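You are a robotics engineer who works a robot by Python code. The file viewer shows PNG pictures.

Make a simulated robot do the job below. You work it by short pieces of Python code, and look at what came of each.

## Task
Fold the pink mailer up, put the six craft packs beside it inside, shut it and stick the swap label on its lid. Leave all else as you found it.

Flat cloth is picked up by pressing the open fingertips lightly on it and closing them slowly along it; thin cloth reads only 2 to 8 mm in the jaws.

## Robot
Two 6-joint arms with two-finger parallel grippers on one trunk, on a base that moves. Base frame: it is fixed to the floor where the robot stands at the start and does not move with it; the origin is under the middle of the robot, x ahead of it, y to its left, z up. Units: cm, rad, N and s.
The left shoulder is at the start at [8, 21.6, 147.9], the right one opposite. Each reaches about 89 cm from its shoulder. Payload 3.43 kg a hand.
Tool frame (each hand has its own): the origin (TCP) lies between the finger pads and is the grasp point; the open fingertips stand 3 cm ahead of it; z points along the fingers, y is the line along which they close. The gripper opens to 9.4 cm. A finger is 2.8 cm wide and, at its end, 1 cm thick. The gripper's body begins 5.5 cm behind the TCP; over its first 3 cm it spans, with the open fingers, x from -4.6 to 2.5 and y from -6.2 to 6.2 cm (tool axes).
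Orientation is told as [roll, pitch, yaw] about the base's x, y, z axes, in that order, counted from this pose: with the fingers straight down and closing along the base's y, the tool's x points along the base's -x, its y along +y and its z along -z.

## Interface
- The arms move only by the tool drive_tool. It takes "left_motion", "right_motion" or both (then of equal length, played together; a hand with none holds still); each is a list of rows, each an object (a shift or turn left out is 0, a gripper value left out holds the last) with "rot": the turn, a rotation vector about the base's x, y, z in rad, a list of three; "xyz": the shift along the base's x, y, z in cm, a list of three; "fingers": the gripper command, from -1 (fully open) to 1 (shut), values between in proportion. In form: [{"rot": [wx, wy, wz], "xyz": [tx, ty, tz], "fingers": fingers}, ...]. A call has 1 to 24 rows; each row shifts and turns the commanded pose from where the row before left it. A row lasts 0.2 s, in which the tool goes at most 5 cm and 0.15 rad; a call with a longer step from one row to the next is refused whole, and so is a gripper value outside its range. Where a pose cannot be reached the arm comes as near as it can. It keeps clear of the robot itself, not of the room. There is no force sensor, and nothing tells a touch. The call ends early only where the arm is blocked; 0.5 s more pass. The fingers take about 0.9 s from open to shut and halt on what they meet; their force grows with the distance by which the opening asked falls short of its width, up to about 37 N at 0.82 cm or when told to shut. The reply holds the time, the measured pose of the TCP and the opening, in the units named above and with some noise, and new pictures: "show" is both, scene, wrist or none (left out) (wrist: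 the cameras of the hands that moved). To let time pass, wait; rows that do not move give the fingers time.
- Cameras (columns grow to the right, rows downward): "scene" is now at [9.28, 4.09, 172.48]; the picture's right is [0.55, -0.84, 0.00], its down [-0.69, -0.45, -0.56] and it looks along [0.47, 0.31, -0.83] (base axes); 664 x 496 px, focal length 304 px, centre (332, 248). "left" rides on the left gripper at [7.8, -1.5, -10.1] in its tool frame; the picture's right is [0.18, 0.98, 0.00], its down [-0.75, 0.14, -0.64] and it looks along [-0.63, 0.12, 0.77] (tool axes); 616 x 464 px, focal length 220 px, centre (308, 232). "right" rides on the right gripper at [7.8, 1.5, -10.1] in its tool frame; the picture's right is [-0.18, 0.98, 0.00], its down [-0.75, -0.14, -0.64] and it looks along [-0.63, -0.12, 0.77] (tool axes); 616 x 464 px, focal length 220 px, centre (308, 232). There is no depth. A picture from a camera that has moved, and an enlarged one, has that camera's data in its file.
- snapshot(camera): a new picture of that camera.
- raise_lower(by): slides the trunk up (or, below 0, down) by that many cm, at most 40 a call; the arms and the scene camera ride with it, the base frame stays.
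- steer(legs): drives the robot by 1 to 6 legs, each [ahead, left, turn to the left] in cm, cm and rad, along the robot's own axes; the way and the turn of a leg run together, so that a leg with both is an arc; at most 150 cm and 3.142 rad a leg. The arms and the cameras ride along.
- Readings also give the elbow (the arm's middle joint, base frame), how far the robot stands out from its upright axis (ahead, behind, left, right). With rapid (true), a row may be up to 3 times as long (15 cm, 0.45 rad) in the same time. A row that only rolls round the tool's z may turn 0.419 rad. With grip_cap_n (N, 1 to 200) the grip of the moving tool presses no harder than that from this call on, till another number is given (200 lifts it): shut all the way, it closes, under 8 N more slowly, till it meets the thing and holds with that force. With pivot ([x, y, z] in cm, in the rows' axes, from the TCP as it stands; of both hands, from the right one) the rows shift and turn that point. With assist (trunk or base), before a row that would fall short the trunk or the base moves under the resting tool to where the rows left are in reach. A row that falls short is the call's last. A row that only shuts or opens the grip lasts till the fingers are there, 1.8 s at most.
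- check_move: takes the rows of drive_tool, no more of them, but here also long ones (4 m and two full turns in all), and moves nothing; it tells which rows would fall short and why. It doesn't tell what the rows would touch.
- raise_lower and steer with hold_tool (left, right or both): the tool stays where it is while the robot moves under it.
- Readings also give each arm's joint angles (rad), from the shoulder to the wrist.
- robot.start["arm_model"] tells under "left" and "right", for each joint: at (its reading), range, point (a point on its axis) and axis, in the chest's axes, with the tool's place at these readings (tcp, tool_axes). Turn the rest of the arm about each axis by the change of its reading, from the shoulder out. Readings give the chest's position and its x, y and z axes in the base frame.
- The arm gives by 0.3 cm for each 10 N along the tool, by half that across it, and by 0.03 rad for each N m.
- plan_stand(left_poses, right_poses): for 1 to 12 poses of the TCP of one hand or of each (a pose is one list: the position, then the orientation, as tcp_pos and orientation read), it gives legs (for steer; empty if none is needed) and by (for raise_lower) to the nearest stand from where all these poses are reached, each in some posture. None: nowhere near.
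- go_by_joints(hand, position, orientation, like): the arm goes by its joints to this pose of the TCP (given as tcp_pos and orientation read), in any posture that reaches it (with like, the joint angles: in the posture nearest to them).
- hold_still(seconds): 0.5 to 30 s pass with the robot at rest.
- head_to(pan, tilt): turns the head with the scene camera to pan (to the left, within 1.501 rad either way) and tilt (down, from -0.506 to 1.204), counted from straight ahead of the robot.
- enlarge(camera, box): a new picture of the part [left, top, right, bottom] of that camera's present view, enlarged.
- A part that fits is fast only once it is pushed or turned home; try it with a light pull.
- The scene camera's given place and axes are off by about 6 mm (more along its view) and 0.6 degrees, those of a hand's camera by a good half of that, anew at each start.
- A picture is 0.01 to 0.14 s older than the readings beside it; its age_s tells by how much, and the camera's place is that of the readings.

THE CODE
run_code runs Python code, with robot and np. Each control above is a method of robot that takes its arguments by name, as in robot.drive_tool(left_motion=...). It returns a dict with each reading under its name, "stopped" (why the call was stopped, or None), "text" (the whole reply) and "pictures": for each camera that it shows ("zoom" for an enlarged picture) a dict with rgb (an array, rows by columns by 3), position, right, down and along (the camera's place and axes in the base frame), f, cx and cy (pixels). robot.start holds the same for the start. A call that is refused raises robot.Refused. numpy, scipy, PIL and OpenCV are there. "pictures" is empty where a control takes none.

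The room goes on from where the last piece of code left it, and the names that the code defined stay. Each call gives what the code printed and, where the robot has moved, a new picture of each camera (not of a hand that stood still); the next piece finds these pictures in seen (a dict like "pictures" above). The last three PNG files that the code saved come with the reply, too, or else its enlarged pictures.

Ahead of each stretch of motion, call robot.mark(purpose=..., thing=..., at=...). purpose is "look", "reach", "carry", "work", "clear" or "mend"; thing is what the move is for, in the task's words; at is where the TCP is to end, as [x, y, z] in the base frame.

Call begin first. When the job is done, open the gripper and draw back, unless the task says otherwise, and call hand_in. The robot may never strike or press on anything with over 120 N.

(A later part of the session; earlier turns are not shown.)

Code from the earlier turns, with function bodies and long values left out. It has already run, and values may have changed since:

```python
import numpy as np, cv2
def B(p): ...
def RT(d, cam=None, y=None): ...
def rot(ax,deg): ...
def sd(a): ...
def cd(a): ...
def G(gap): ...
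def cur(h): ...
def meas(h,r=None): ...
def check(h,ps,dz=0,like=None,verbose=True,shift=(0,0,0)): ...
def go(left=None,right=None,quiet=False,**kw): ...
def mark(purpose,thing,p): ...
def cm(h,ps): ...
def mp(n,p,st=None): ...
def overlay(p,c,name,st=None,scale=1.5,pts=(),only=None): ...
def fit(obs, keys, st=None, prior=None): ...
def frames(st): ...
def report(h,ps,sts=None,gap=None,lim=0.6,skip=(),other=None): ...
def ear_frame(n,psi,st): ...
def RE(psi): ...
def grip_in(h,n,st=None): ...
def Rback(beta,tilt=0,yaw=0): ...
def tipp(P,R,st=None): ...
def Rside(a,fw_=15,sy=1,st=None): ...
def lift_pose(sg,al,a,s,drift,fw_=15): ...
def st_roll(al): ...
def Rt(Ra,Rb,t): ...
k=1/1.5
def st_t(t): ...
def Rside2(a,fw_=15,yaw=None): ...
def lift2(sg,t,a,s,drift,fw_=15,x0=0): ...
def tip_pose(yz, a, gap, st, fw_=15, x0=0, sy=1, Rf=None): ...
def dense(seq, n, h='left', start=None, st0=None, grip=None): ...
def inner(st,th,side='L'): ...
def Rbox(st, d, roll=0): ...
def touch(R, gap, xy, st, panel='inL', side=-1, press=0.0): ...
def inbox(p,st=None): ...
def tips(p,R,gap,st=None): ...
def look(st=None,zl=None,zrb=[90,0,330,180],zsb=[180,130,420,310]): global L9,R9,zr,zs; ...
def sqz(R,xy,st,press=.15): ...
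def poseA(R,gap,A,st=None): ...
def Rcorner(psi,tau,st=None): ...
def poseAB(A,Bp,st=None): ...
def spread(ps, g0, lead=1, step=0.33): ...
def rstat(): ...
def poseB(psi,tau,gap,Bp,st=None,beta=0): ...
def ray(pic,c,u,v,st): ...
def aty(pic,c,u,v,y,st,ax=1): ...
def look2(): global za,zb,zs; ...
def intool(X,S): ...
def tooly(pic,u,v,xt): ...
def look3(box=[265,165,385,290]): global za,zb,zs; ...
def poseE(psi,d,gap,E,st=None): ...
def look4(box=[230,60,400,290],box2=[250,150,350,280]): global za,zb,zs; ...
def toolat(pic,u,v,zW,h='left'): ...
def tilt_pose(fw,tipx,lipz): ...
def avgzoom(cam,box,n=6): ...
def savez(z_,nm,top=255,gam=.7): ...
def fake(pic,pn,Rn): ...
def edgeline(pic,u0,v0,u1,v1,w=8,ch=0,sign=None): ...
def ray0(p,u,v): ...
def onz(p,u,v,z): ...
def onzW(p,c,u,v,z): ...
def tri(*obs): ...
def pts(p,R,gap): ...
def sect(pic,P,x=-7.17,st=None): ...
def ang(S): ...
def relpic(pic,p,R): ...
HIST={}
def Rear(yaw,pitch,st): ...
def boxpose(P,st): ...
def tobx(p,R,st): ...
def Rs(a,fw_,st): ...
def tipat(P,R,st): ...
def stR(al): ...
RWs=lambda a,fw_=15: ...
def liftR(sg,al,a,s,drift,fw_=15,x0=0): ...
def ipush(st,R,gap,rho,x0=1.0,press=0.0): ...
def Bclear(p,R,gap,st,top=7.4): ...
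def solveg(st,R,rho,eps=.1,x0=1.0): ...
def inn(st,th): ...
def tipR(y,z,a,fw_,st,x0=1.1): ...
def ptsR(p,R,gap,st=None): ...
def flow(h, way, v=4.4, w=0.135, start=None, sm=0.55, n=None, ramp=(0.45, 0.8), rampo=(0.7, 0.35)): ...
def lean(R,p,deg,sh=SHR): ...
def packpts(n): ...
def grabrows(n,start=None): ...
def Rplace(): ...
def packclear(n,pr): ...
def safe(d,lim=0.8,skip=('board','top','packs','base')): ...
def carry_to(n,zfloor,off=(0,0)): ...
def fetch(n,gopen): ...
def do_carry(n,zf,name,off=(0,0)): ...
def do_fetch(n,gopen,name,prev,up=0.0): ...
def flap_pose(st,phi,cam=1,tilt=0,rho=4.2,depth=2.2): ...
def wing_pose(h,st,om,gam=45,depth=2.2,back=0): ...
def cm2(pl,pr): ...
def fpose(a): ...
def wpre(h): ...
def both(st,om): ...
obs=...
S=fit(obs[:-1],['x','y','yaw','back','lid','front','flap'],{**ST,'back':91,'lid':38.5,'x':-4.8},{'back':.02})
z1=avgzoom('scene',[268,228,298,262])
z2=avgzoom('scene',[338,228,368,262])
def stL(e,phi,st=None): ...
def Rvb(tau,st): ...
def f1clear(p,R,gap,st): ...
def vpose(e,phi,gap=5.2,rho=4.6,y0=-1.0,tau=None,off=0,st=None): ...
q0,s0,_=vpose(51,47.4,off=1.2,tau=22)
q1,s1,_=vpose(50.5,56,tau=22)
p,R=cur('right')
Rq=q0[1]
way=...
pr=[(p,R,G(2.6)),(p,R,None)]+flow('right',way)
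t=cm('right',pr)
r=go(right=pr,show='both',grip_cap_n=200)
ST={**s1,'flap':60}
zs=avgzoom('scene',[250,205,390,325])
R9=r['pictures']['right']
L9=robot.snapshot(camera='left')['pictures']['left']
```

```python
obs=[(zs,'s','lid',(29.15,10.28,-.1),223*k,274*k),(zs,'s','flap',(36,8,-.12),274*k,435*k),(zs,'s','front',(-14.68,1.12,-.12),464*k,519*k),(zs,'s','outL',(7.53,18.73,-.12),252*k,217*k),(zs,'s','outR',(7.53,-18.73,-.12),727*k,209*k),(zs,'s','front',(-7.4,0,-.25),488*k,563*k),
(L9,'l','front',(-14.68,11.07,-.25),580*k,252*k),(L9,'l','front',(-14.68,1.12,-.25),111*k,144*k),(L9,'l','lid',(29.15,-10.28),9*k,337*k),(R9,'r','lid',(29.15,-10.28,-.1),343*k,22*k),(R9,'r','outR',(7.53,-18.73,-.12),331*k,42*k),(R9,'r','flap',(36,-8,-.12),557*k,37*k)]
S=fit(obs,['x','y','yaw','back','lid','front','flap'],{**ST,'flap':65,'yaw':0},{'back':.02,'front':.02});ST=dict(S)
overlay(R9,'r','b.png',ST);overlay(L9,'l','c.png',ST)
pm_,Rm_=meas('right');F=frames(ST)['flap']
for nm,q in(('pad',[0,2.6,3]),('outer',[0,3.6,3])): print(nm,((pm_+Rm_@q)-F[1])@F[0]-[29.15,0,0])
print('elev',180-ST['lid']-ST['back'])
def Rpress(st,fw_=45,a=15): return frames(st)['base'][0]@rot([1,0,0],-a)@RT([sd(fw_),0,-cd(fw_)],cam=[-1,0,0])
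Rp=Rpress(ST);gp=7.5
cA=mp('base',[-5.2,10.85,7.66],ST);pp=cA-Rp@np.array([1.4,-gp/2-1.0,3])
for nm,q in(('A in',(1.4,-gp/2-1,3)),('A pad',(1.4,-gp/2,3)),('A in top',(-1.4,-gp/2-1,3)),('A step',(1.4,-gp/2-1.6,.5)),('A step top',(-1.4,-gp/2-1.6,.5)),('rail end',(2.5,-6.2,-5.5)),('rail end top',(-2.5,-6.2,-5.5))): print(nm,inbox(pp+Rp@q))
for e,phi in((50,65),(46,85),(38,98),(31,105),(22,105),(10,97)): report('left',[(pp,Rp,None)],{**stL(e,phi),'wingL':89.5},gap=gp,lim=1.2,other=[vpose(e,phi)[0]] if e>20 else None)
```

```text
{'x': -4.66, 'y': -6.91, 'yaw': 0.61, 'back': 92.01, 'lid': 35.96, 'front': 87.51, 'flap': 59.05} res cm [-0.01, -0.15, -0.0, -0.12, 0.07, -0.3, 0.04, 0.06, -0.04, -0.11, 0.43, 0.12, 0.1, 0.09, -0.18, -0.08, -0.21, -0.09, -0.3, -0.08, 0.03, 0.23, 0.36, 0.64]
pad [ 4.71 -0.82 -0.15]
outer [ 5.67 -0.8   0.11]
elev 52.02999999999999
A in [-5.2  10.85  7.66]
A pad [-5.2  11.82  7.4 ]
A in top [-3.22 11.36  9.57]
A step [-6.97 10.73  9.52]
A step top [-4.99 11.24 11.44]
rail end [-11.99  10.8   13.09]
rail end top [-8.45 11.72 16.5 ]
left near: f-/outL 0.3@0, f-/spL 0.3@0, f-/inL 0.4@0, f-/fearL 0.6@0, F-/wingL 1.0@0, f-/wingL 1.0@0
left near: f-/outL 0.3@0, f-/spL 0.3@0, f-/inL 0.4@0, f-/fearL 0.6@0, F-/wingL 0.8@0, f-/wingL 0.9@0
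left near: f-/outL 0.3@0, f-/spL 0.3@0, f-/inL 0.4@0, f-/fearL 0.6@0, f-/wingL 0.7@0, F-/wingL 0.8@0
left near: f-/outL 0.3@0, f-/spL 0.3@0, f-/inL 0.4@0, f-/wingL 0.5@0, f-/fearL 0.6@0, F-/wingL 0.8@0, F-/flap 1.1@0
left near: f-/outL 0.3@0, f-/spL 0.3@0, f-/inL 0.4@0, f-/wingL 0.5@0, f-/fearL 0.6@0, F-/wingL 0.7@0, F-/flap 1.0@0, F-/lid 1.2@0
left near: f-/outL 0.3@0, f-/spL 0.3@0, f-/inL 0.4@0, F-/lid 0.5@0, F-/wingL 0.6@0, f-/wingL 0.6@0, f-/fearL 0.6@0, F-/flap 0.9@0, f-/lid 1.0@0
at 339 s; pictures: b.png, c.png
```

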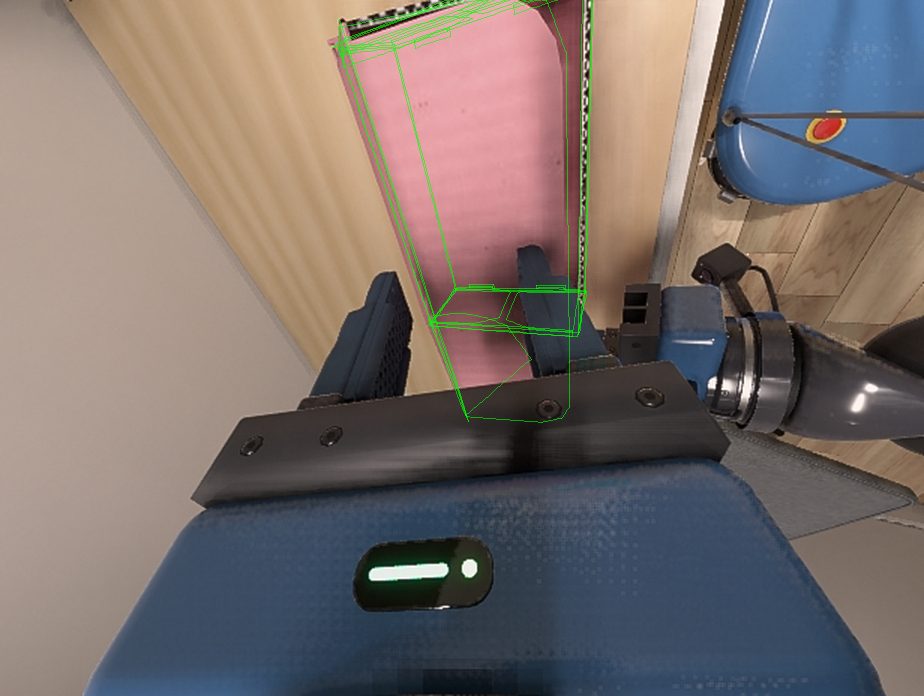

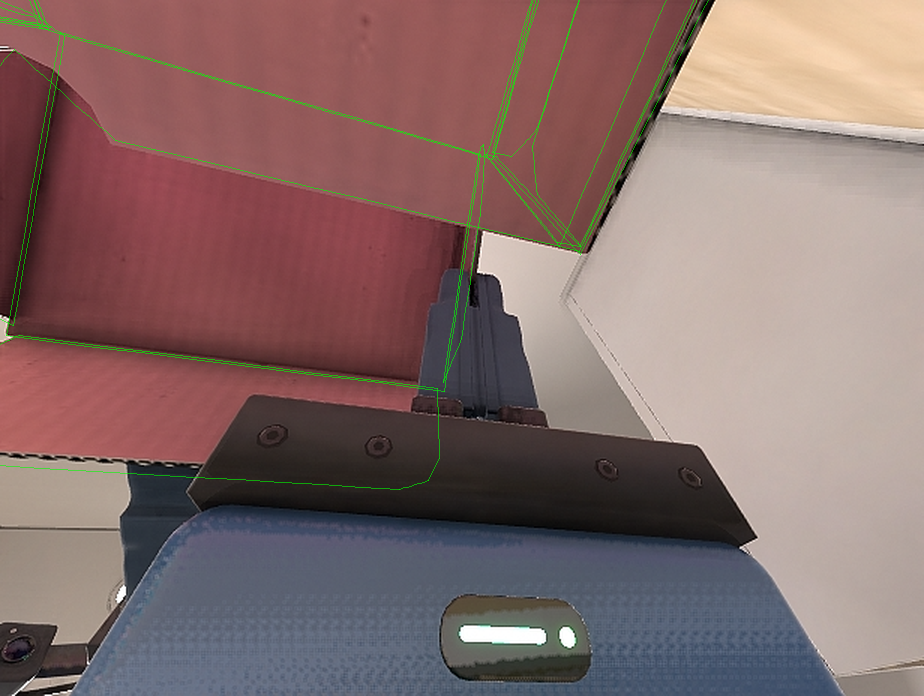

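```python
ST.update(flap=63,lid=36.5,wingL=89.5)
p,R=cur('left');hov=pp+[-0.4,0.25,0.9]
way=[(p-R[:,2]*3.6,R,None,2.0),(p+[-4.6,3.8,0.6],Rt(R,Rp,.35),G(5.0),2.5),(hov+[-1.6,0.5,0.7],Rt(R,Rp,.9),G(gp),2.5),(hov,Rp,None,1.5)]
pl=[(p,R,G(2.4)),(p,R,None)]+flow('left',way)
d=report('left',pl[2:],ST,gap=2.4,lim=1.5,other=[(*cur('right'),None)]);check('left',pl);t=cm('left',pl);print(len(pl),t);assert 'short' not in t
safe(d,lim=.55)
mark('reach','pink mailer: left double wall',pl[-1][0])
r=go(left=pl,show='both')
zs=avgzoom('scene',[250,205,390,325]);overlay(zs,'s','a.png',ST)
R9=robot.snapshot(camera='right')['pictures']['right'];overlay(R9,'r','b.png',ST);L9=r['pictures']['left'];overlay(L9,'l','c.png',ST)
```

```text
left near: f+/wingL 0.4@0, f-/wingL 1.1@5, f-/spL 1.2@9, f-/outL 1.2@9, F+/wingL 1.2@0, F-/wingL 1.3@9, f-/inL 1.3@9
left rows 12 margin (np.float64(0.48), 'row', 9, 'joint', 4) max joint step 0.81 wrist dist 51.5 end q [ 0.09 -0.46  0.    2.07  0.31 -0.84 -0.06]
12 every row is in reach
Traceback (most recent call last):
  File "code228", line 6, in <module>
    safe(d,lim=.55)
    ~~~~^^^^^^^^^^^
  File "code208", line 3, in safe
    bad={k_:v for k_,v in d.items() if v<lim and k_[1] not in skip};assert not bad,bad
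                                                                           ^^^^^^^
AssertionError: {('f+', 'wingL'): 0.36290836791490566}
at 339 s; pictures: scene
```

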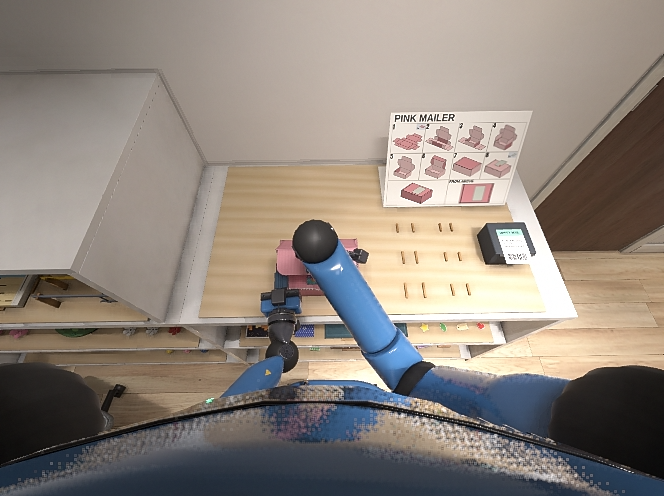

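```python
p,R=cur('left');Ra1=rot([0,1,0],8)@R;Ra2=rot([0,1,0],30)@R
way=[(p+[-3.5,0.2,0.2],Ra1,None,2.0),(p+[-4.2,3.0,1.0],Ra2,G(5.0),2.5),(hov+[-1.6,0.3,0.7],Rt(Ra2,Rp,.8),G(gp),2.5),(hov,Rp,None,1.5)]
pl=[(p,R,G(3.0)),(p,R,None)]+flow('left',way,w=.11)
d=report('left',pl[2:],ST,gap=3.0,lim=1.5,other=[(*cur('right'),None)]);check('left',pl);t=cm('left',pl);print(len(pl),t);assert 'short' not in t
safe(d,lim=.55)
mark('reach','pink mailer: left double wall',pl[-1][0])
r=go(left=pl,show='both')
zs=avgzoom('scene',[250,205,390,325]);overlay(zs,'s','a.png',ST)
R9=robot.snapshot(camera='right')['pictures']['right'];overlay(R9,'r','b.png',ST);L9=r['pictures']['left'];overlay(L9,'l','c.png',ST)
```

```text
left near: f+/wingL 0.8@0, f-/wingL 0.9@7, f-/spL 1.2@10, f-/outL 1.2@10, F-/wingL 1.3@10, f-/inL 1.3@10, F+/wingL 1.4@0
left rows 13 margin (np.float64(0.44), 'row', 9, 'joint', 4) max joint step 0.41 wrist dist 51.5 end q [ 0.09 -0.46  0.    2.07  0.31 -0.84 -0.06]
13 every row is in reach
left at [-11.51   9.66  10.5 ] err [0.06 0.15 0.21] rot err [-0.0, 0.002, 0.003] gap 7.48
at 342 s; pictures: scene, left, a.png, b.png, c.png
```

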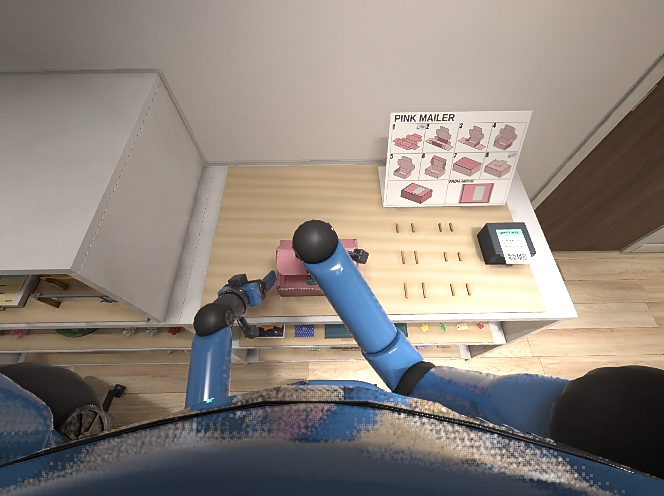

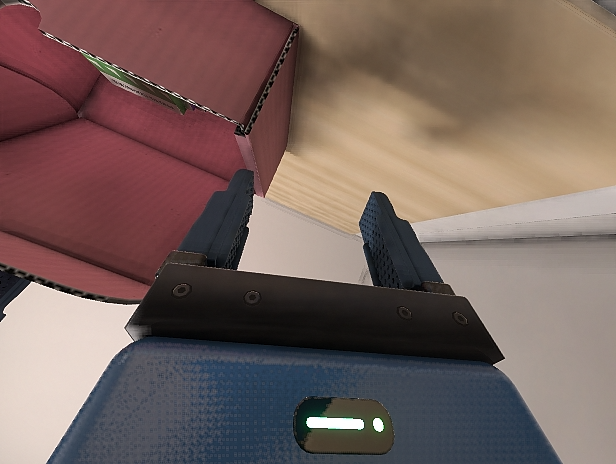

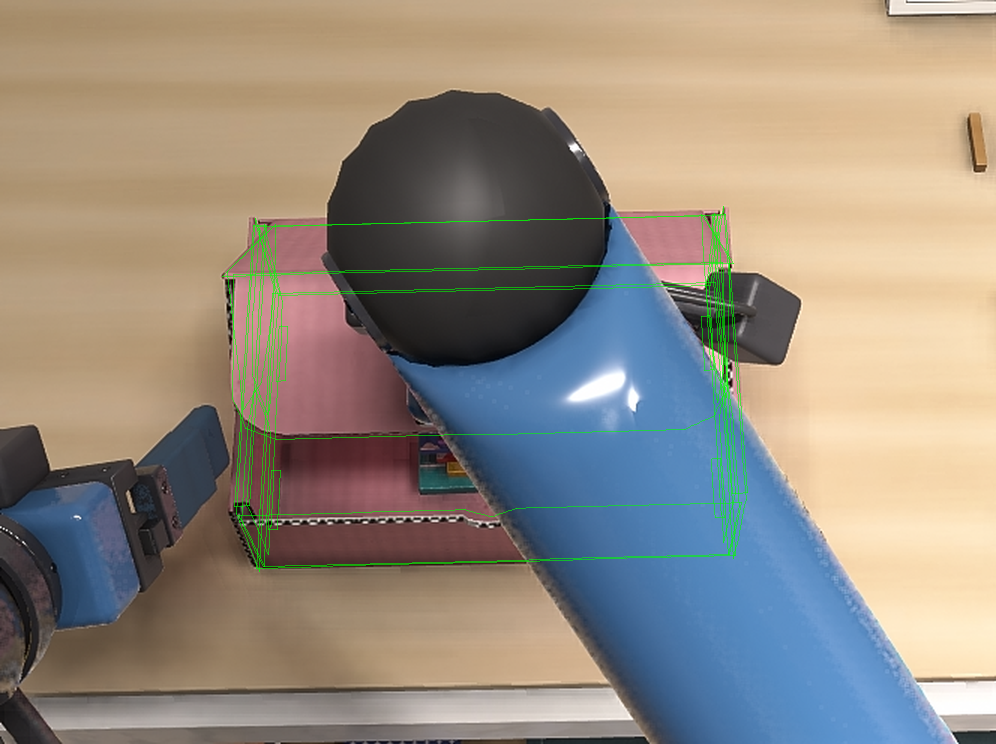

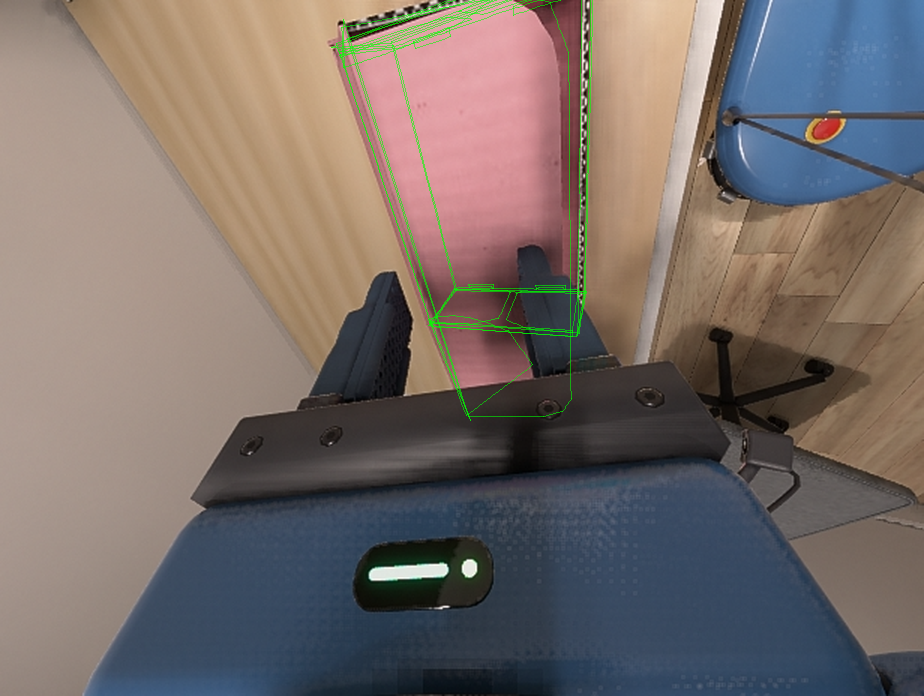

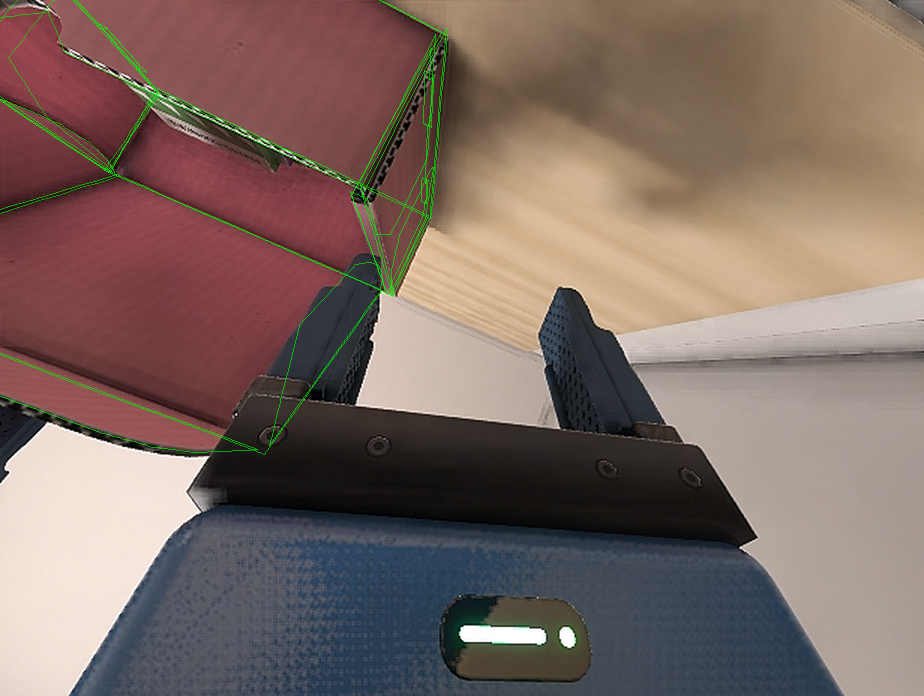

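```python
ST.update(yaw=0.15,back=91.3,lid=37.2,front=86.5,x=-4.68)
pe=pp-np.array([0.03,0.2,0.2])+[0,0,-0.45]
pl=flow('left',[(pe,Rp,None,0.7)])
mark('reach','pink mailer: left double wall',pp)
r=go(left=pl);pm_,Rm_=meas('left');print('A in',inbox(pm_+Rm_@[1.4,-gp/2-1,3]))
L9=avgzoom('left',[190,100,310,200],3);savez(L9,'c.png',top=200)
KEY=[(50,66),(48.5,76),(46,86),(42.5,94),(38.5,100),(35,104),(32.5,106),(31,106.5)]
VP=[vpose(e,ph_,rho=4.7,tau=None) for e,ph_ in KEY]
VP=[vpose(e,ph_,rho=4.7,tau=max(22+i*.8,v[2])) for i,((e,ph_),v) in enumerate(zip(KEY,VP))]
pr=[(v[0][0]-[0.08,0,0.08],v[0][1],None) for v in VP];sts=[v[1] for v in VP];print([v[2] for v in VP])
report('right',pr,sts,gap=5.2,lim=1.5,other=[(*cur('left'),None)]);check('right',pr);t=cm('right',pr);print(t);assert 'short' not in t
mark('work','pink mailer: lid and tuck flap',pr[-1][0])
r=go(right=pr,show='both');ST=sts[-1];print('left err',meas('left')[0]-cur('left')[0])
R9=r['pictures']['right'];overlay(R9,'r','a.png',ST);L9=robot.snapshot(camera='left')['pictures']['left'];overlay(L9,'l','b.png',ST)
```

```text
left at [-11.29   9.22   9.14] err [-0.09  0.16  0.4 ] rot err [-0.007, -0.002, 0.006] gap 7.48
A in [-5.36 10.76  7.45]
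[22.0, 22.8, np.float64(27.5), np.float64(32.0), np.float64(34.0), np.float64(35.5), np.float64(37.0), np.float64(38.0)]
right near: f+/flap 0.0@0, f-/lid 0.2@5, f-/flap 0.4@1, F-/flap 1.0@4, F-/lid 1.0@4
right rows 8 margin (np.float64(0.17), 'row', 0, 'joint', 6) max joint step 0.11 wrist dist 44.8 end q [-0.83 -0.07  0.    1.94 -0.47 -1.39 -0.8 ]
every row is in reach
right at [-11.24  -7.92  14.16] err [-0.32  0.01  0.13] rot err [-0.001, 0.002, 0.005] gap 5.25
left err [-0.1   0.13  0.38]
at 345 s; pictures: scene, right, left, c.png, a.png, b.png
```

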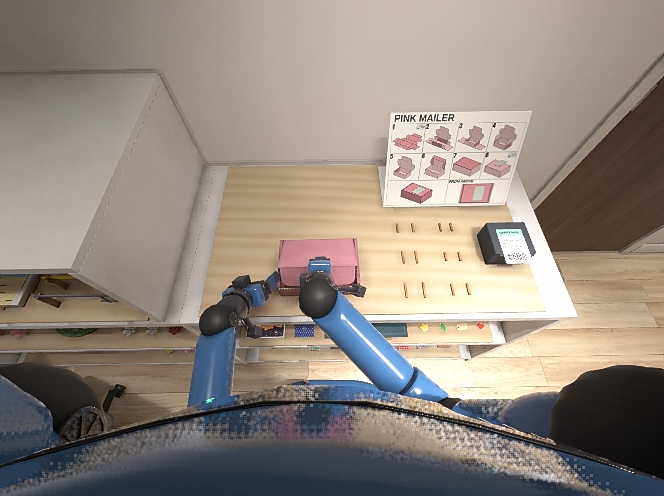

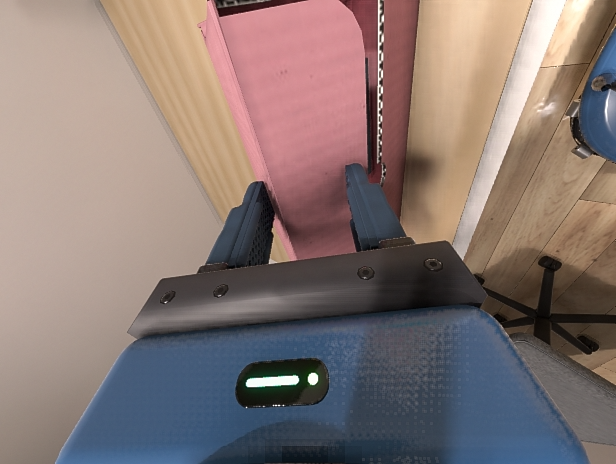

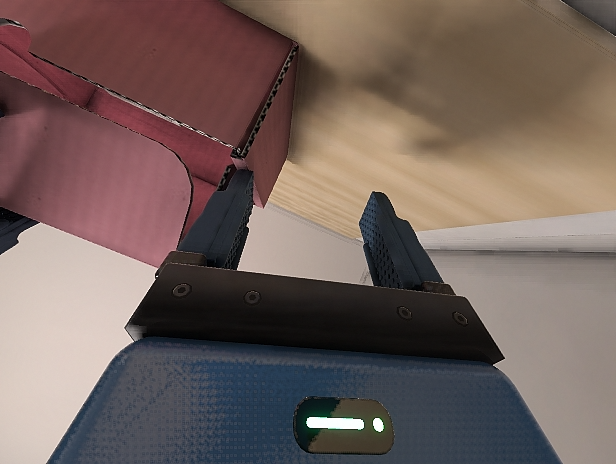

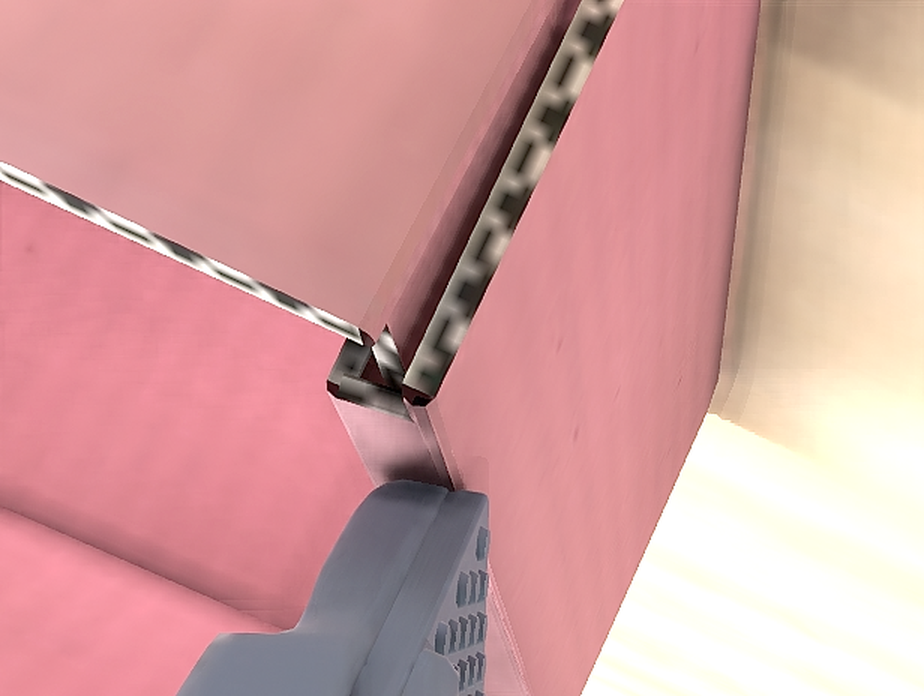

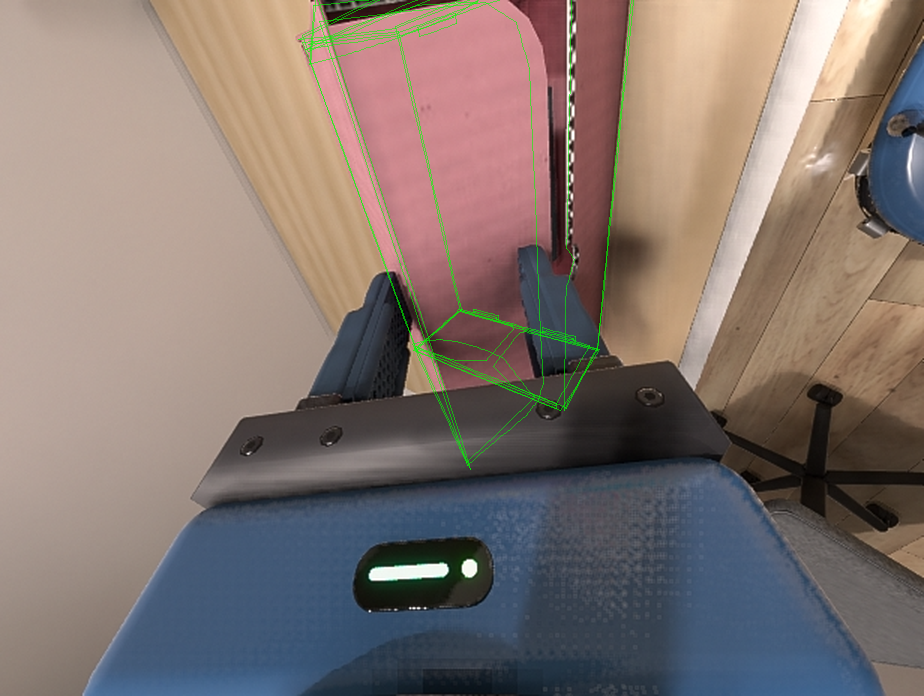

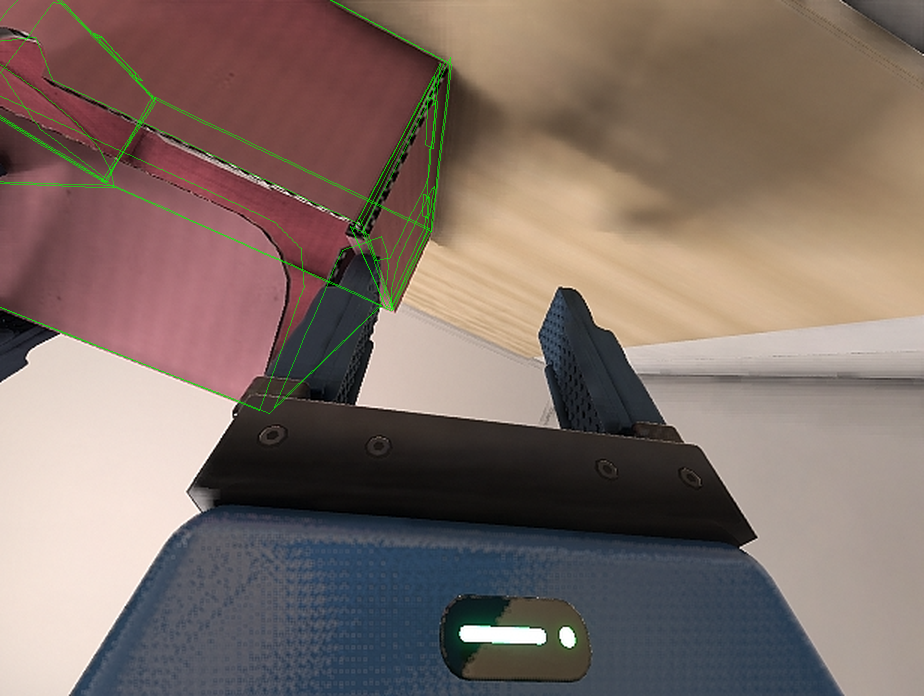

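```python
KEY=[(30,106.5),(28,106.5),(25.5,106),(23,105),(21.5,104.5)]
VP=[vpose(e,ph_,rho=4.7) for e,ph_ in KEY]
pr=[(v[0][0]+[0.22,0,-0.12],v[0][1],None) for v in VP];sts=[v[1] for v in VP];print([v[2] for v in VP])
report('right',pr,sts,gap=5.2,lim=1.5,other=[(*cur('left'),None)]);check('right',pr)
mark('work','pink mailer: lid and tuck flap',pr[-1][0])
r=go(right=pr,show='both');ST=sts[-1];print('left err',meas('left')[0]-cur('left')[0])
R9=r['pictures']['right'];overlay(R9,'r','a.png',ST);L9=robot.snapshot(camera='left')['pictures']['left'];overlay(L9,'l','b.png',ST)
z1=avgzoom('right',[300,0,440,200],3);savez(z1,'c.png',gam=.8)
```

```text
[np.float64(39.0), np.float64(41.0), np.float64(44.0), np.float64(47.0), np.float64(49.0)]
right near: f+/flap -0.1@2, f-/lid 0.3@3, f+/front 0.3@4, F-/lid 1.1@4, F-/flap 1.3@4, f-/flap 1.3@4
right rows 5 margin (np.float64(0.65), 'row', 0, 'joint', 4) max joint step 0.07 wrist dist 46.9 end q [-0.92 -0.15  0.    1.85 -0.69 -1.17 -0.58]
right at [-11.77  -7.98  11.74] err [ 0.06 -0.05  0.05] rot err [-0.003, 0.001, 0.008] gap 5.17
left err [-0.08  0.1   0.39]
at 347 s; pictures: scene, right, a.png, b.png, c.png
```

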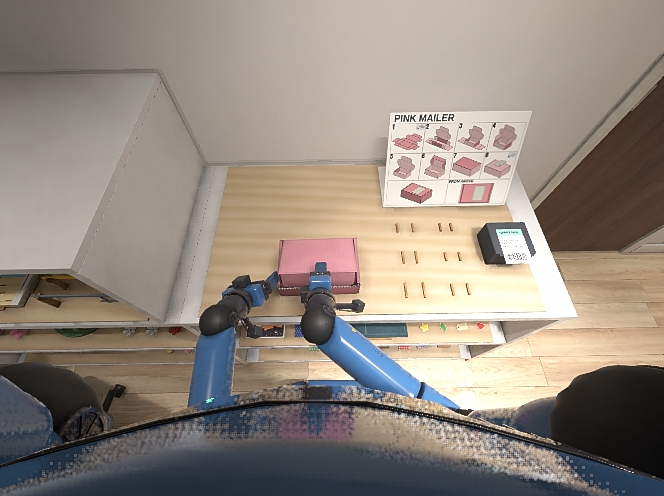

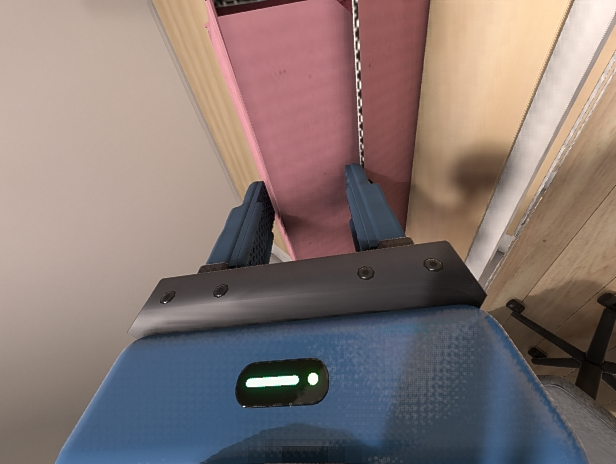

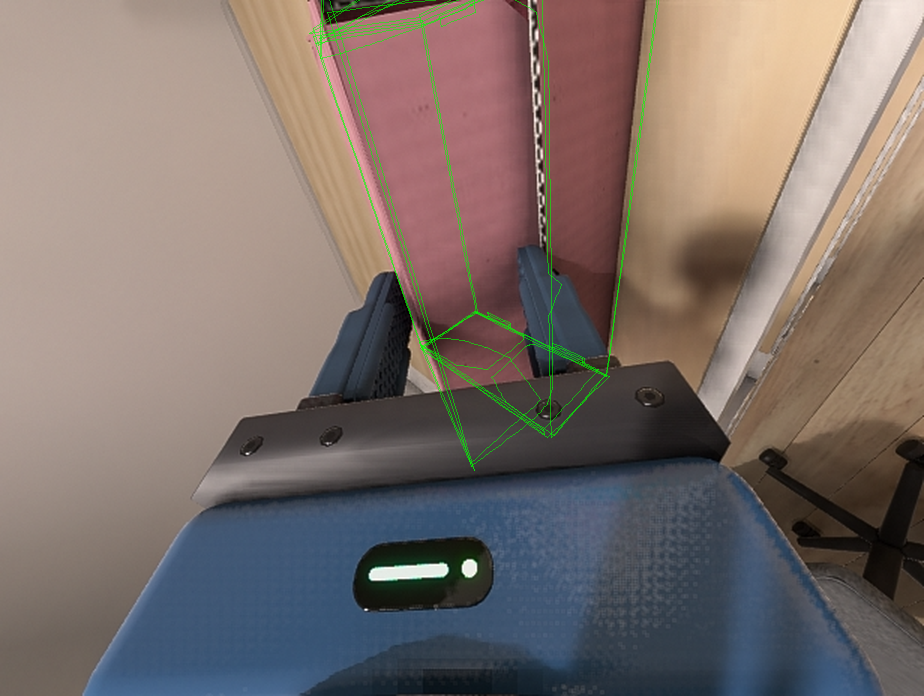

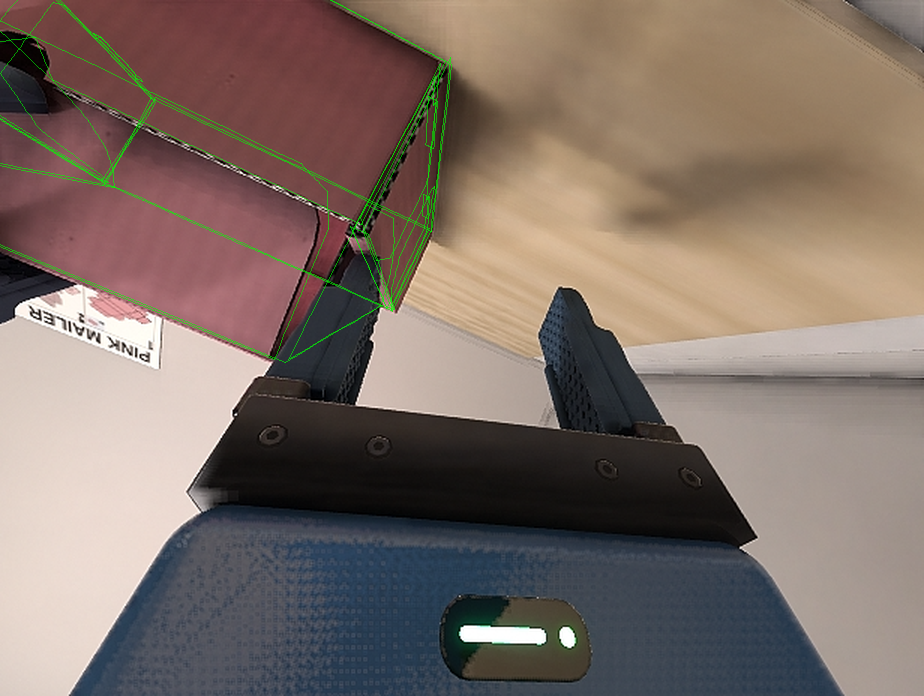

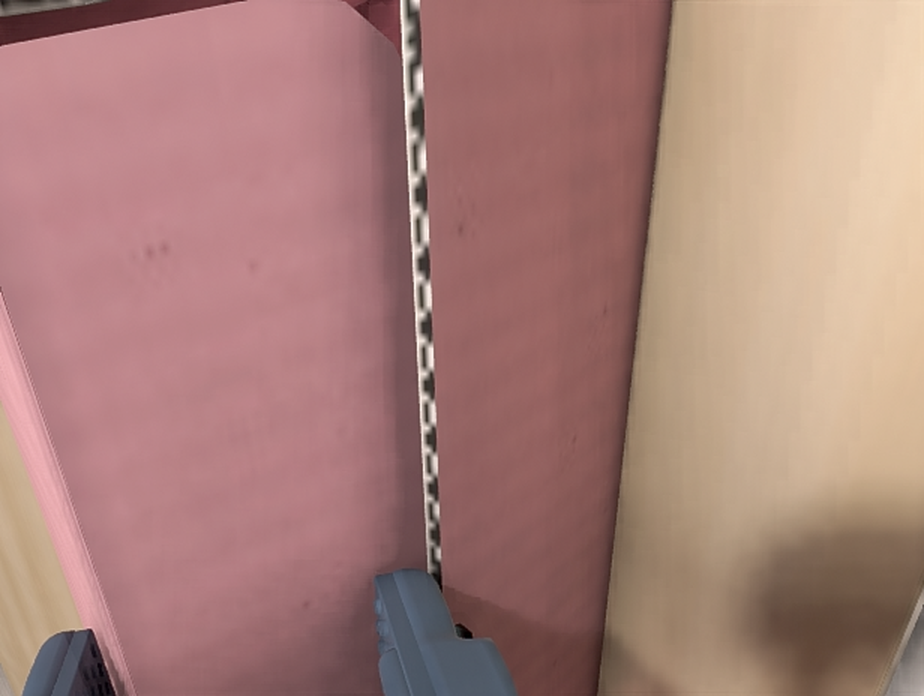

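```python
p,R=cur('right');F=frames(ST)['lid'];c1=((p+R@[0,-2.6,3])-F[1])@F[0];print(c1)
def phi_in(e,st,xw=-7.55):
    for ph_ in np.arange(110,70,-.25):
        s=stL(e,ph_,st);T=inbox(mp('flap',[36,0,-.25],s),s)
        if T[0]<=-7.3-(T[2])*sd(90-st['front']): return ph_
def lpose(e,tau,gap,u=None,dz=0):
    s=stL(e,phi_in(e,ST));F=frames(s)['lid'];R=Rvb(tau,s);c=F[0]@np.array([c1[0] if u is None else u,c1[1],-.25])+F[1]
    return (c+[0,0,dz]-R@np.array([0,-gap/2,3]),R,G(gap)),s
KEY=[(21.5,44,5.55),(21.2,37,6.0),(20.5,30,6.5),(18.5,23.5,7.0),(15.5,18,7),(12,14,7),(8.5,12,7),(5.3,12,7),(2.6,12,7),(0.6,12,7),(-0.8,12,7)]
LP=[lpose(*a) for a in KEY];pr=[(q[0]+[0.1,0,-0.05],q[1],q[2] if i<4 else None) for i,(q,s) in enumerate(LP)];sts=[s for q,s in LP]
print([s['flap'] for s in sts])
for q,s in zip(pr,sts): report('right',[q],s,gap=7,lim=1.0)
check('right',pr);print(cm('right',pr));report('right',pr,sts,gap=5.2,lim=0.1,other=[(*cur('left'),None)])
```

```text
[26.13 -1.   -0.38]
[np.float64(99.5), np.float64(99.25), np.float64(99.25), np.float64(99.0), np.float64(98.25), np.float64(97.0), np.float64(95.25), np.float64(93.25), np.float64(91.25), np.float64(89.75), np.float64(88.5)]
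right near: f+/front -0.1@0, f+/flap 0.1@0, f-/lid 0.1@0
right near: f-/lid 0.1@0, f+/front 0.6@0, f+/flap 0.8@0
right near: f-/lid 0.1@0
right near: f-/lid 0.1@0
right near: f-/lid 0.1@0
right near: f-/lid 0.1@0
right near: f-/lid 0.1@0
right near: f-/lid 0.1@0
right near: f-/lid 0.1@0
right near: f-/lid 0.1@0
right near: f-/lid 0.1@0
right rows 11 margin (np.float64(0.29), 'row', 6, 'joint', 6) max joint step 0.12 wrist dist 49.1 end q [-0.7   0.06  0.    1.76 -0.13 -1.66 -0.92]
every row is in reach
right near: f+/front -0.1@0, f-/lid 0.1@10
at 347 s; pictures: scene
```

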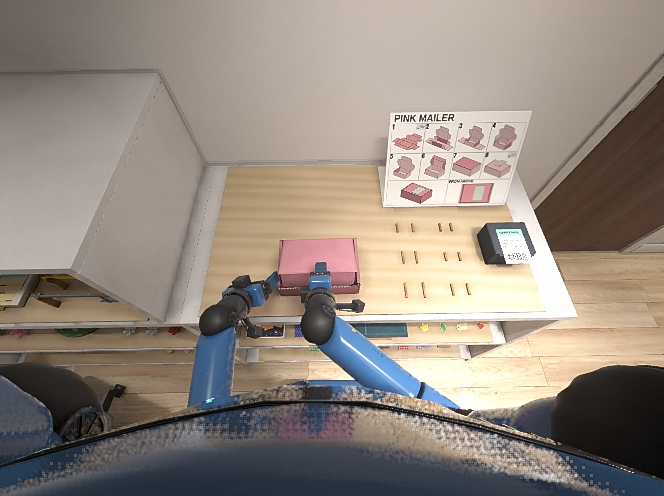

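```python
KEY=[(22,43,5.2),(21.8,36,5.2),(21,29,5.9),(19,22.5,6.6),(15.8,17.5,7),(12,14,7),(8.5,12,7),(5.3,12,7),(2.6,12,7),(0.6,12,7),(-0.8,12,7)]
LP=[lpose(*a) for a in KEY];pr=[(q[0]+[0.05,0,-0.05],q[1],q[2] if 2<=i<5 else None) for i,(q,s) in enumerate(LP)];sts=[s for q,s in LP]
report('right',pr,sts,gap=5.2,lim=1.0);check('right',pr)
mark('work','pink mailer: lid',pr[-1][0])
r=go(right=pr+[pr[-1]]*2,show='both');ST=sts[-1];print('left err',meas('left')[0]-cur('left')[0])
R9=r['pictures']['right'];overlay(R9,'r','a.png',ST);L9=avgzoom('left',[120,40,340,220],3);savez(L9,'b.png',top=200)
zs=avgzoom('scene',[260,215,380,315]);savez(zs,'c.png',gam=1)
```

```text
right near: f+/flap -0.0@0, f-/lid 0.1@10, f+/front 0.3@0
right rows 11 margin (np.float64(0.29), 'row', 6, 'joint', 6) max joint step 0.12 wrist dist 49.0 end q [-0.7   0.06  0.    1.77 -0.13 -1.66 -0.92]
right at [-12.83  -8.01   9.51] err [-0.08 -0.08  0.08] rot err [0.003, -0.009, 0.006] gap 7.01
left err [-0.07  0.1   0.38]
at 349 s; pictures: scene, right, a.png, b.png, c.png
```

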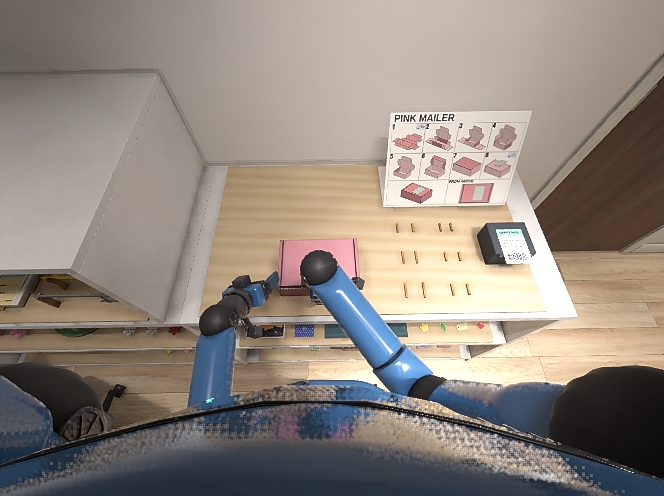

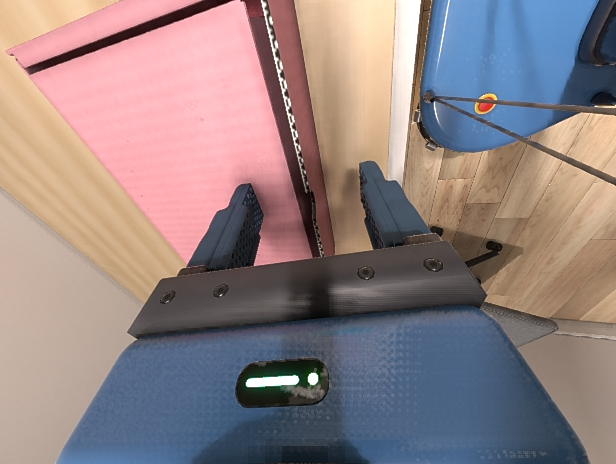

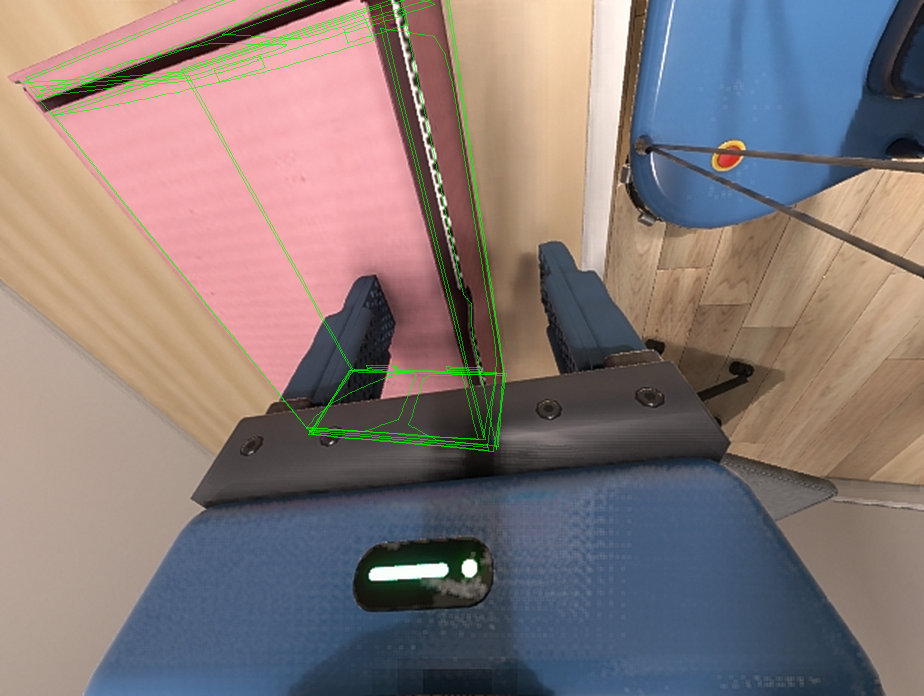

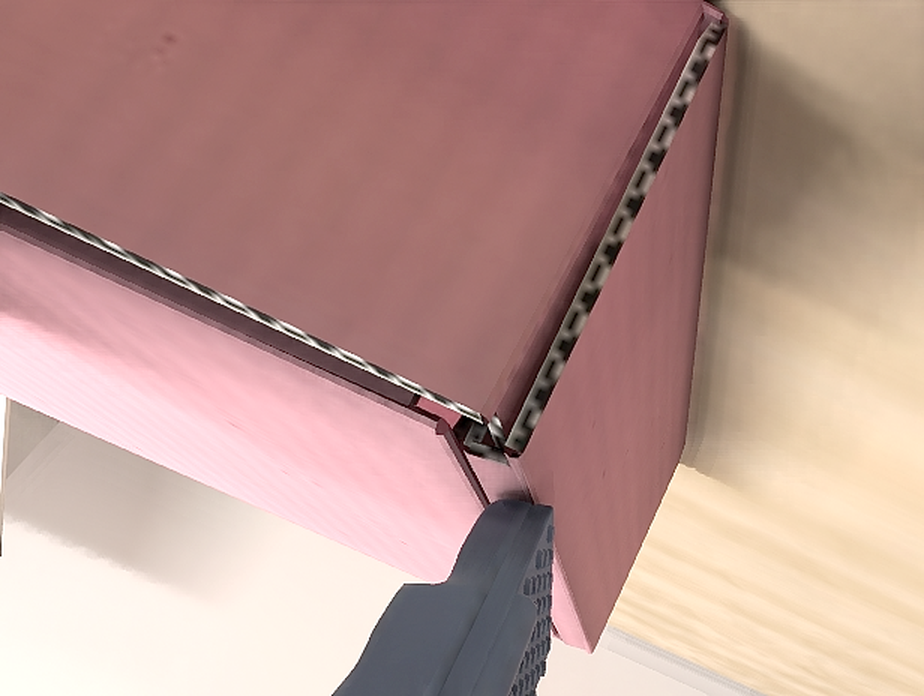

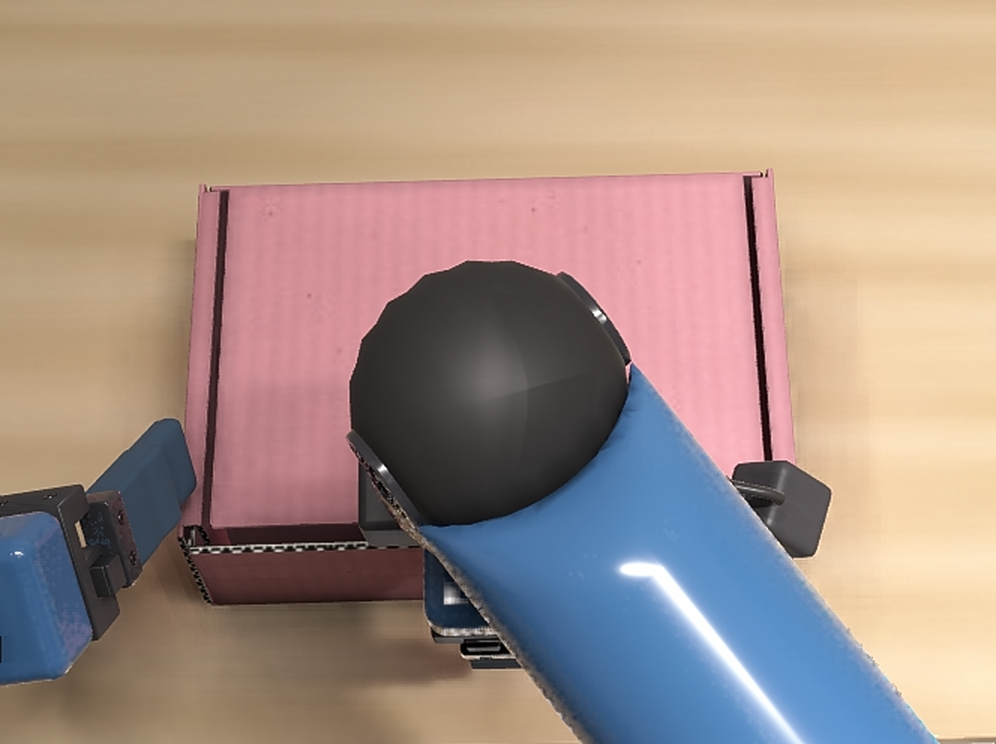

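```python
H=cv2.getPerspectiveTransform(np.float32([(506,537),(709,536),(675,663),(478,666)]),np.float32([(7.55,11.5),(7.55,-11.5),(-7.55,-11.5),(-7.55,11.5)]))
Q=cv2.perspectiveTransform(np.float32([[(588,553),(655,552),(632,649),(564,650)]]),H)[0];print(Q,Q.mean(0))
zi=avgzoom('scene',[445,178,500,210],6);savez(zi,'a.png',gam=1)
LC=np.array([-6.15,-64.15,7.18])
def Rlab(pitch,yaw=0): return rot([0,0,1],yaw)@RT([cd(pitch),0,-sd(pitch)],cam=[0,-1,0])
Rl=Rlab(3);gl_=LC+[1.95,0,0]-3*Rl[:,2];prel=gl_-[4.0,0,0]
p,R=cur('right')
way=[(p+[-0.3,-0.5,3.2],R,None,2.0),(p+[-1.0,-12,5.5],Rt(R,Rl,.2),G(3.0)),(prel+[-1.5,8,3.5],Rt(R,Rl,.88),None),(prel,Rl,None,2.5)]
pr=flow('right',way)
report('right',pr[2:],ST,gap=7,lim=2.5,other=[(*cur('left'),None)]);check('right',pr+[(gl_,Rl,None)]);print(len(pr),cm('right',pr+[(gl_,Rl,None)]))
report('right',[(gl_,Rl,None)],ST,gap=3,lim=2.5)
```

```text
[[ 5.67  1.86]
 [ 5.74 -5.77]
 [-5.76 -5.97]
 [-5.76  1.96]] [-0.03 -1.98]
right near: rail/board 1.8@15, f+/dispenser 1.9@15, f-/dispenser 2.1@15, rail/top 2.5@15
right rows 19 margin (np.float64(-0.12), 'row', 12, 'joint', 7) max joint step 6.1 wrist dist 64.7 end q [ 1.03  0.21  0.    0.88  1.78 -1.09  2.62]
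18 right hand would fall short: row 10, 11, 12, 13, 14, 15, 16, 17, 18 (row 10: the arm would meet the robot's body; short by 3.8 cm and 0.105 rad; another posture of the arm reaches the last pose; with assist the robot looks for a place from which the rows are in reach)
right near: f+/dispenser -2.1@0, F+/dispenser 0.4@0, f-/dispenser 1.2@0, F-/dispenser 1.3@0, rail/board 1.8@0, rail/top 2.5@0
at 349 s; pictures: scene, a.png
```

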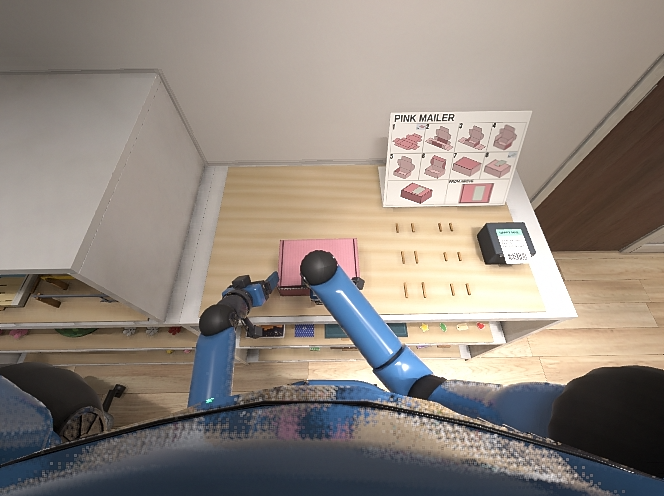

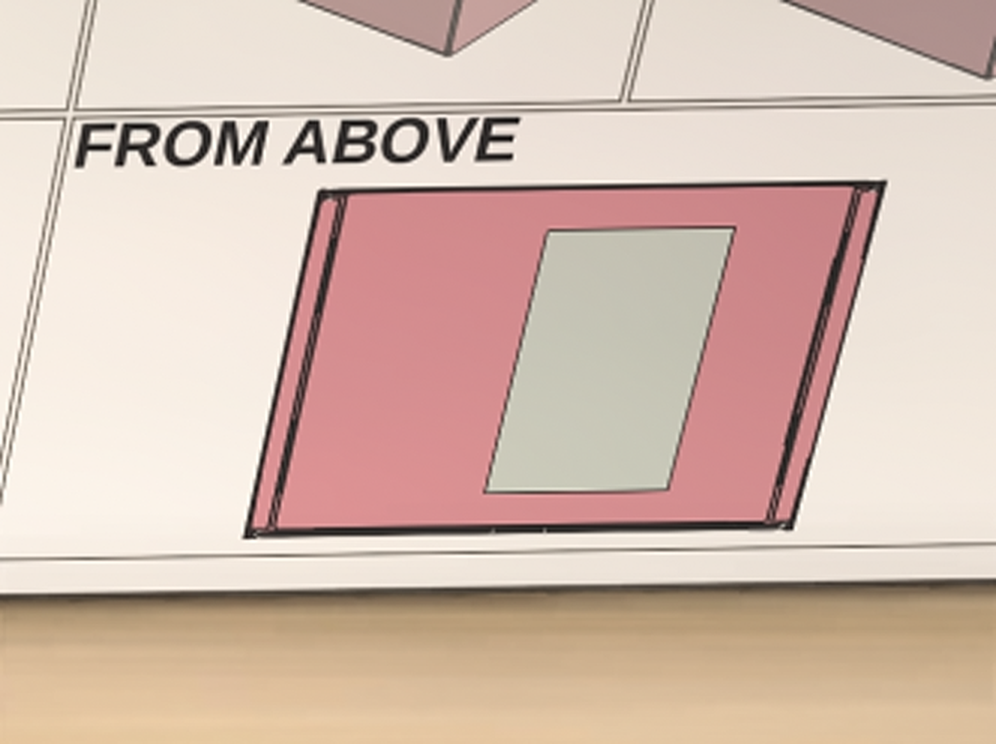

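```python
import inspect
print(len(HIST))
import re
def src(name):
    out=None
    for piece in HIST:
        m=list(re.finditer(r'^def '+name+r'\(.*?(?=^\S)',piece+'\nX',flags=re.S|re.M))
        if m: out=m[-1].group(0)
    return out
for n in ['go','flow','path','dense','cur','meas','check','cm','cm2','report','safe','ik','jway','RT','Rlab']:
    print(src(n))
```

```text
178
None
None
None
None
None
None
None
None
None
None
None
None
None
None
None
at 349 s; pictures: none, as the robot has not moved
```

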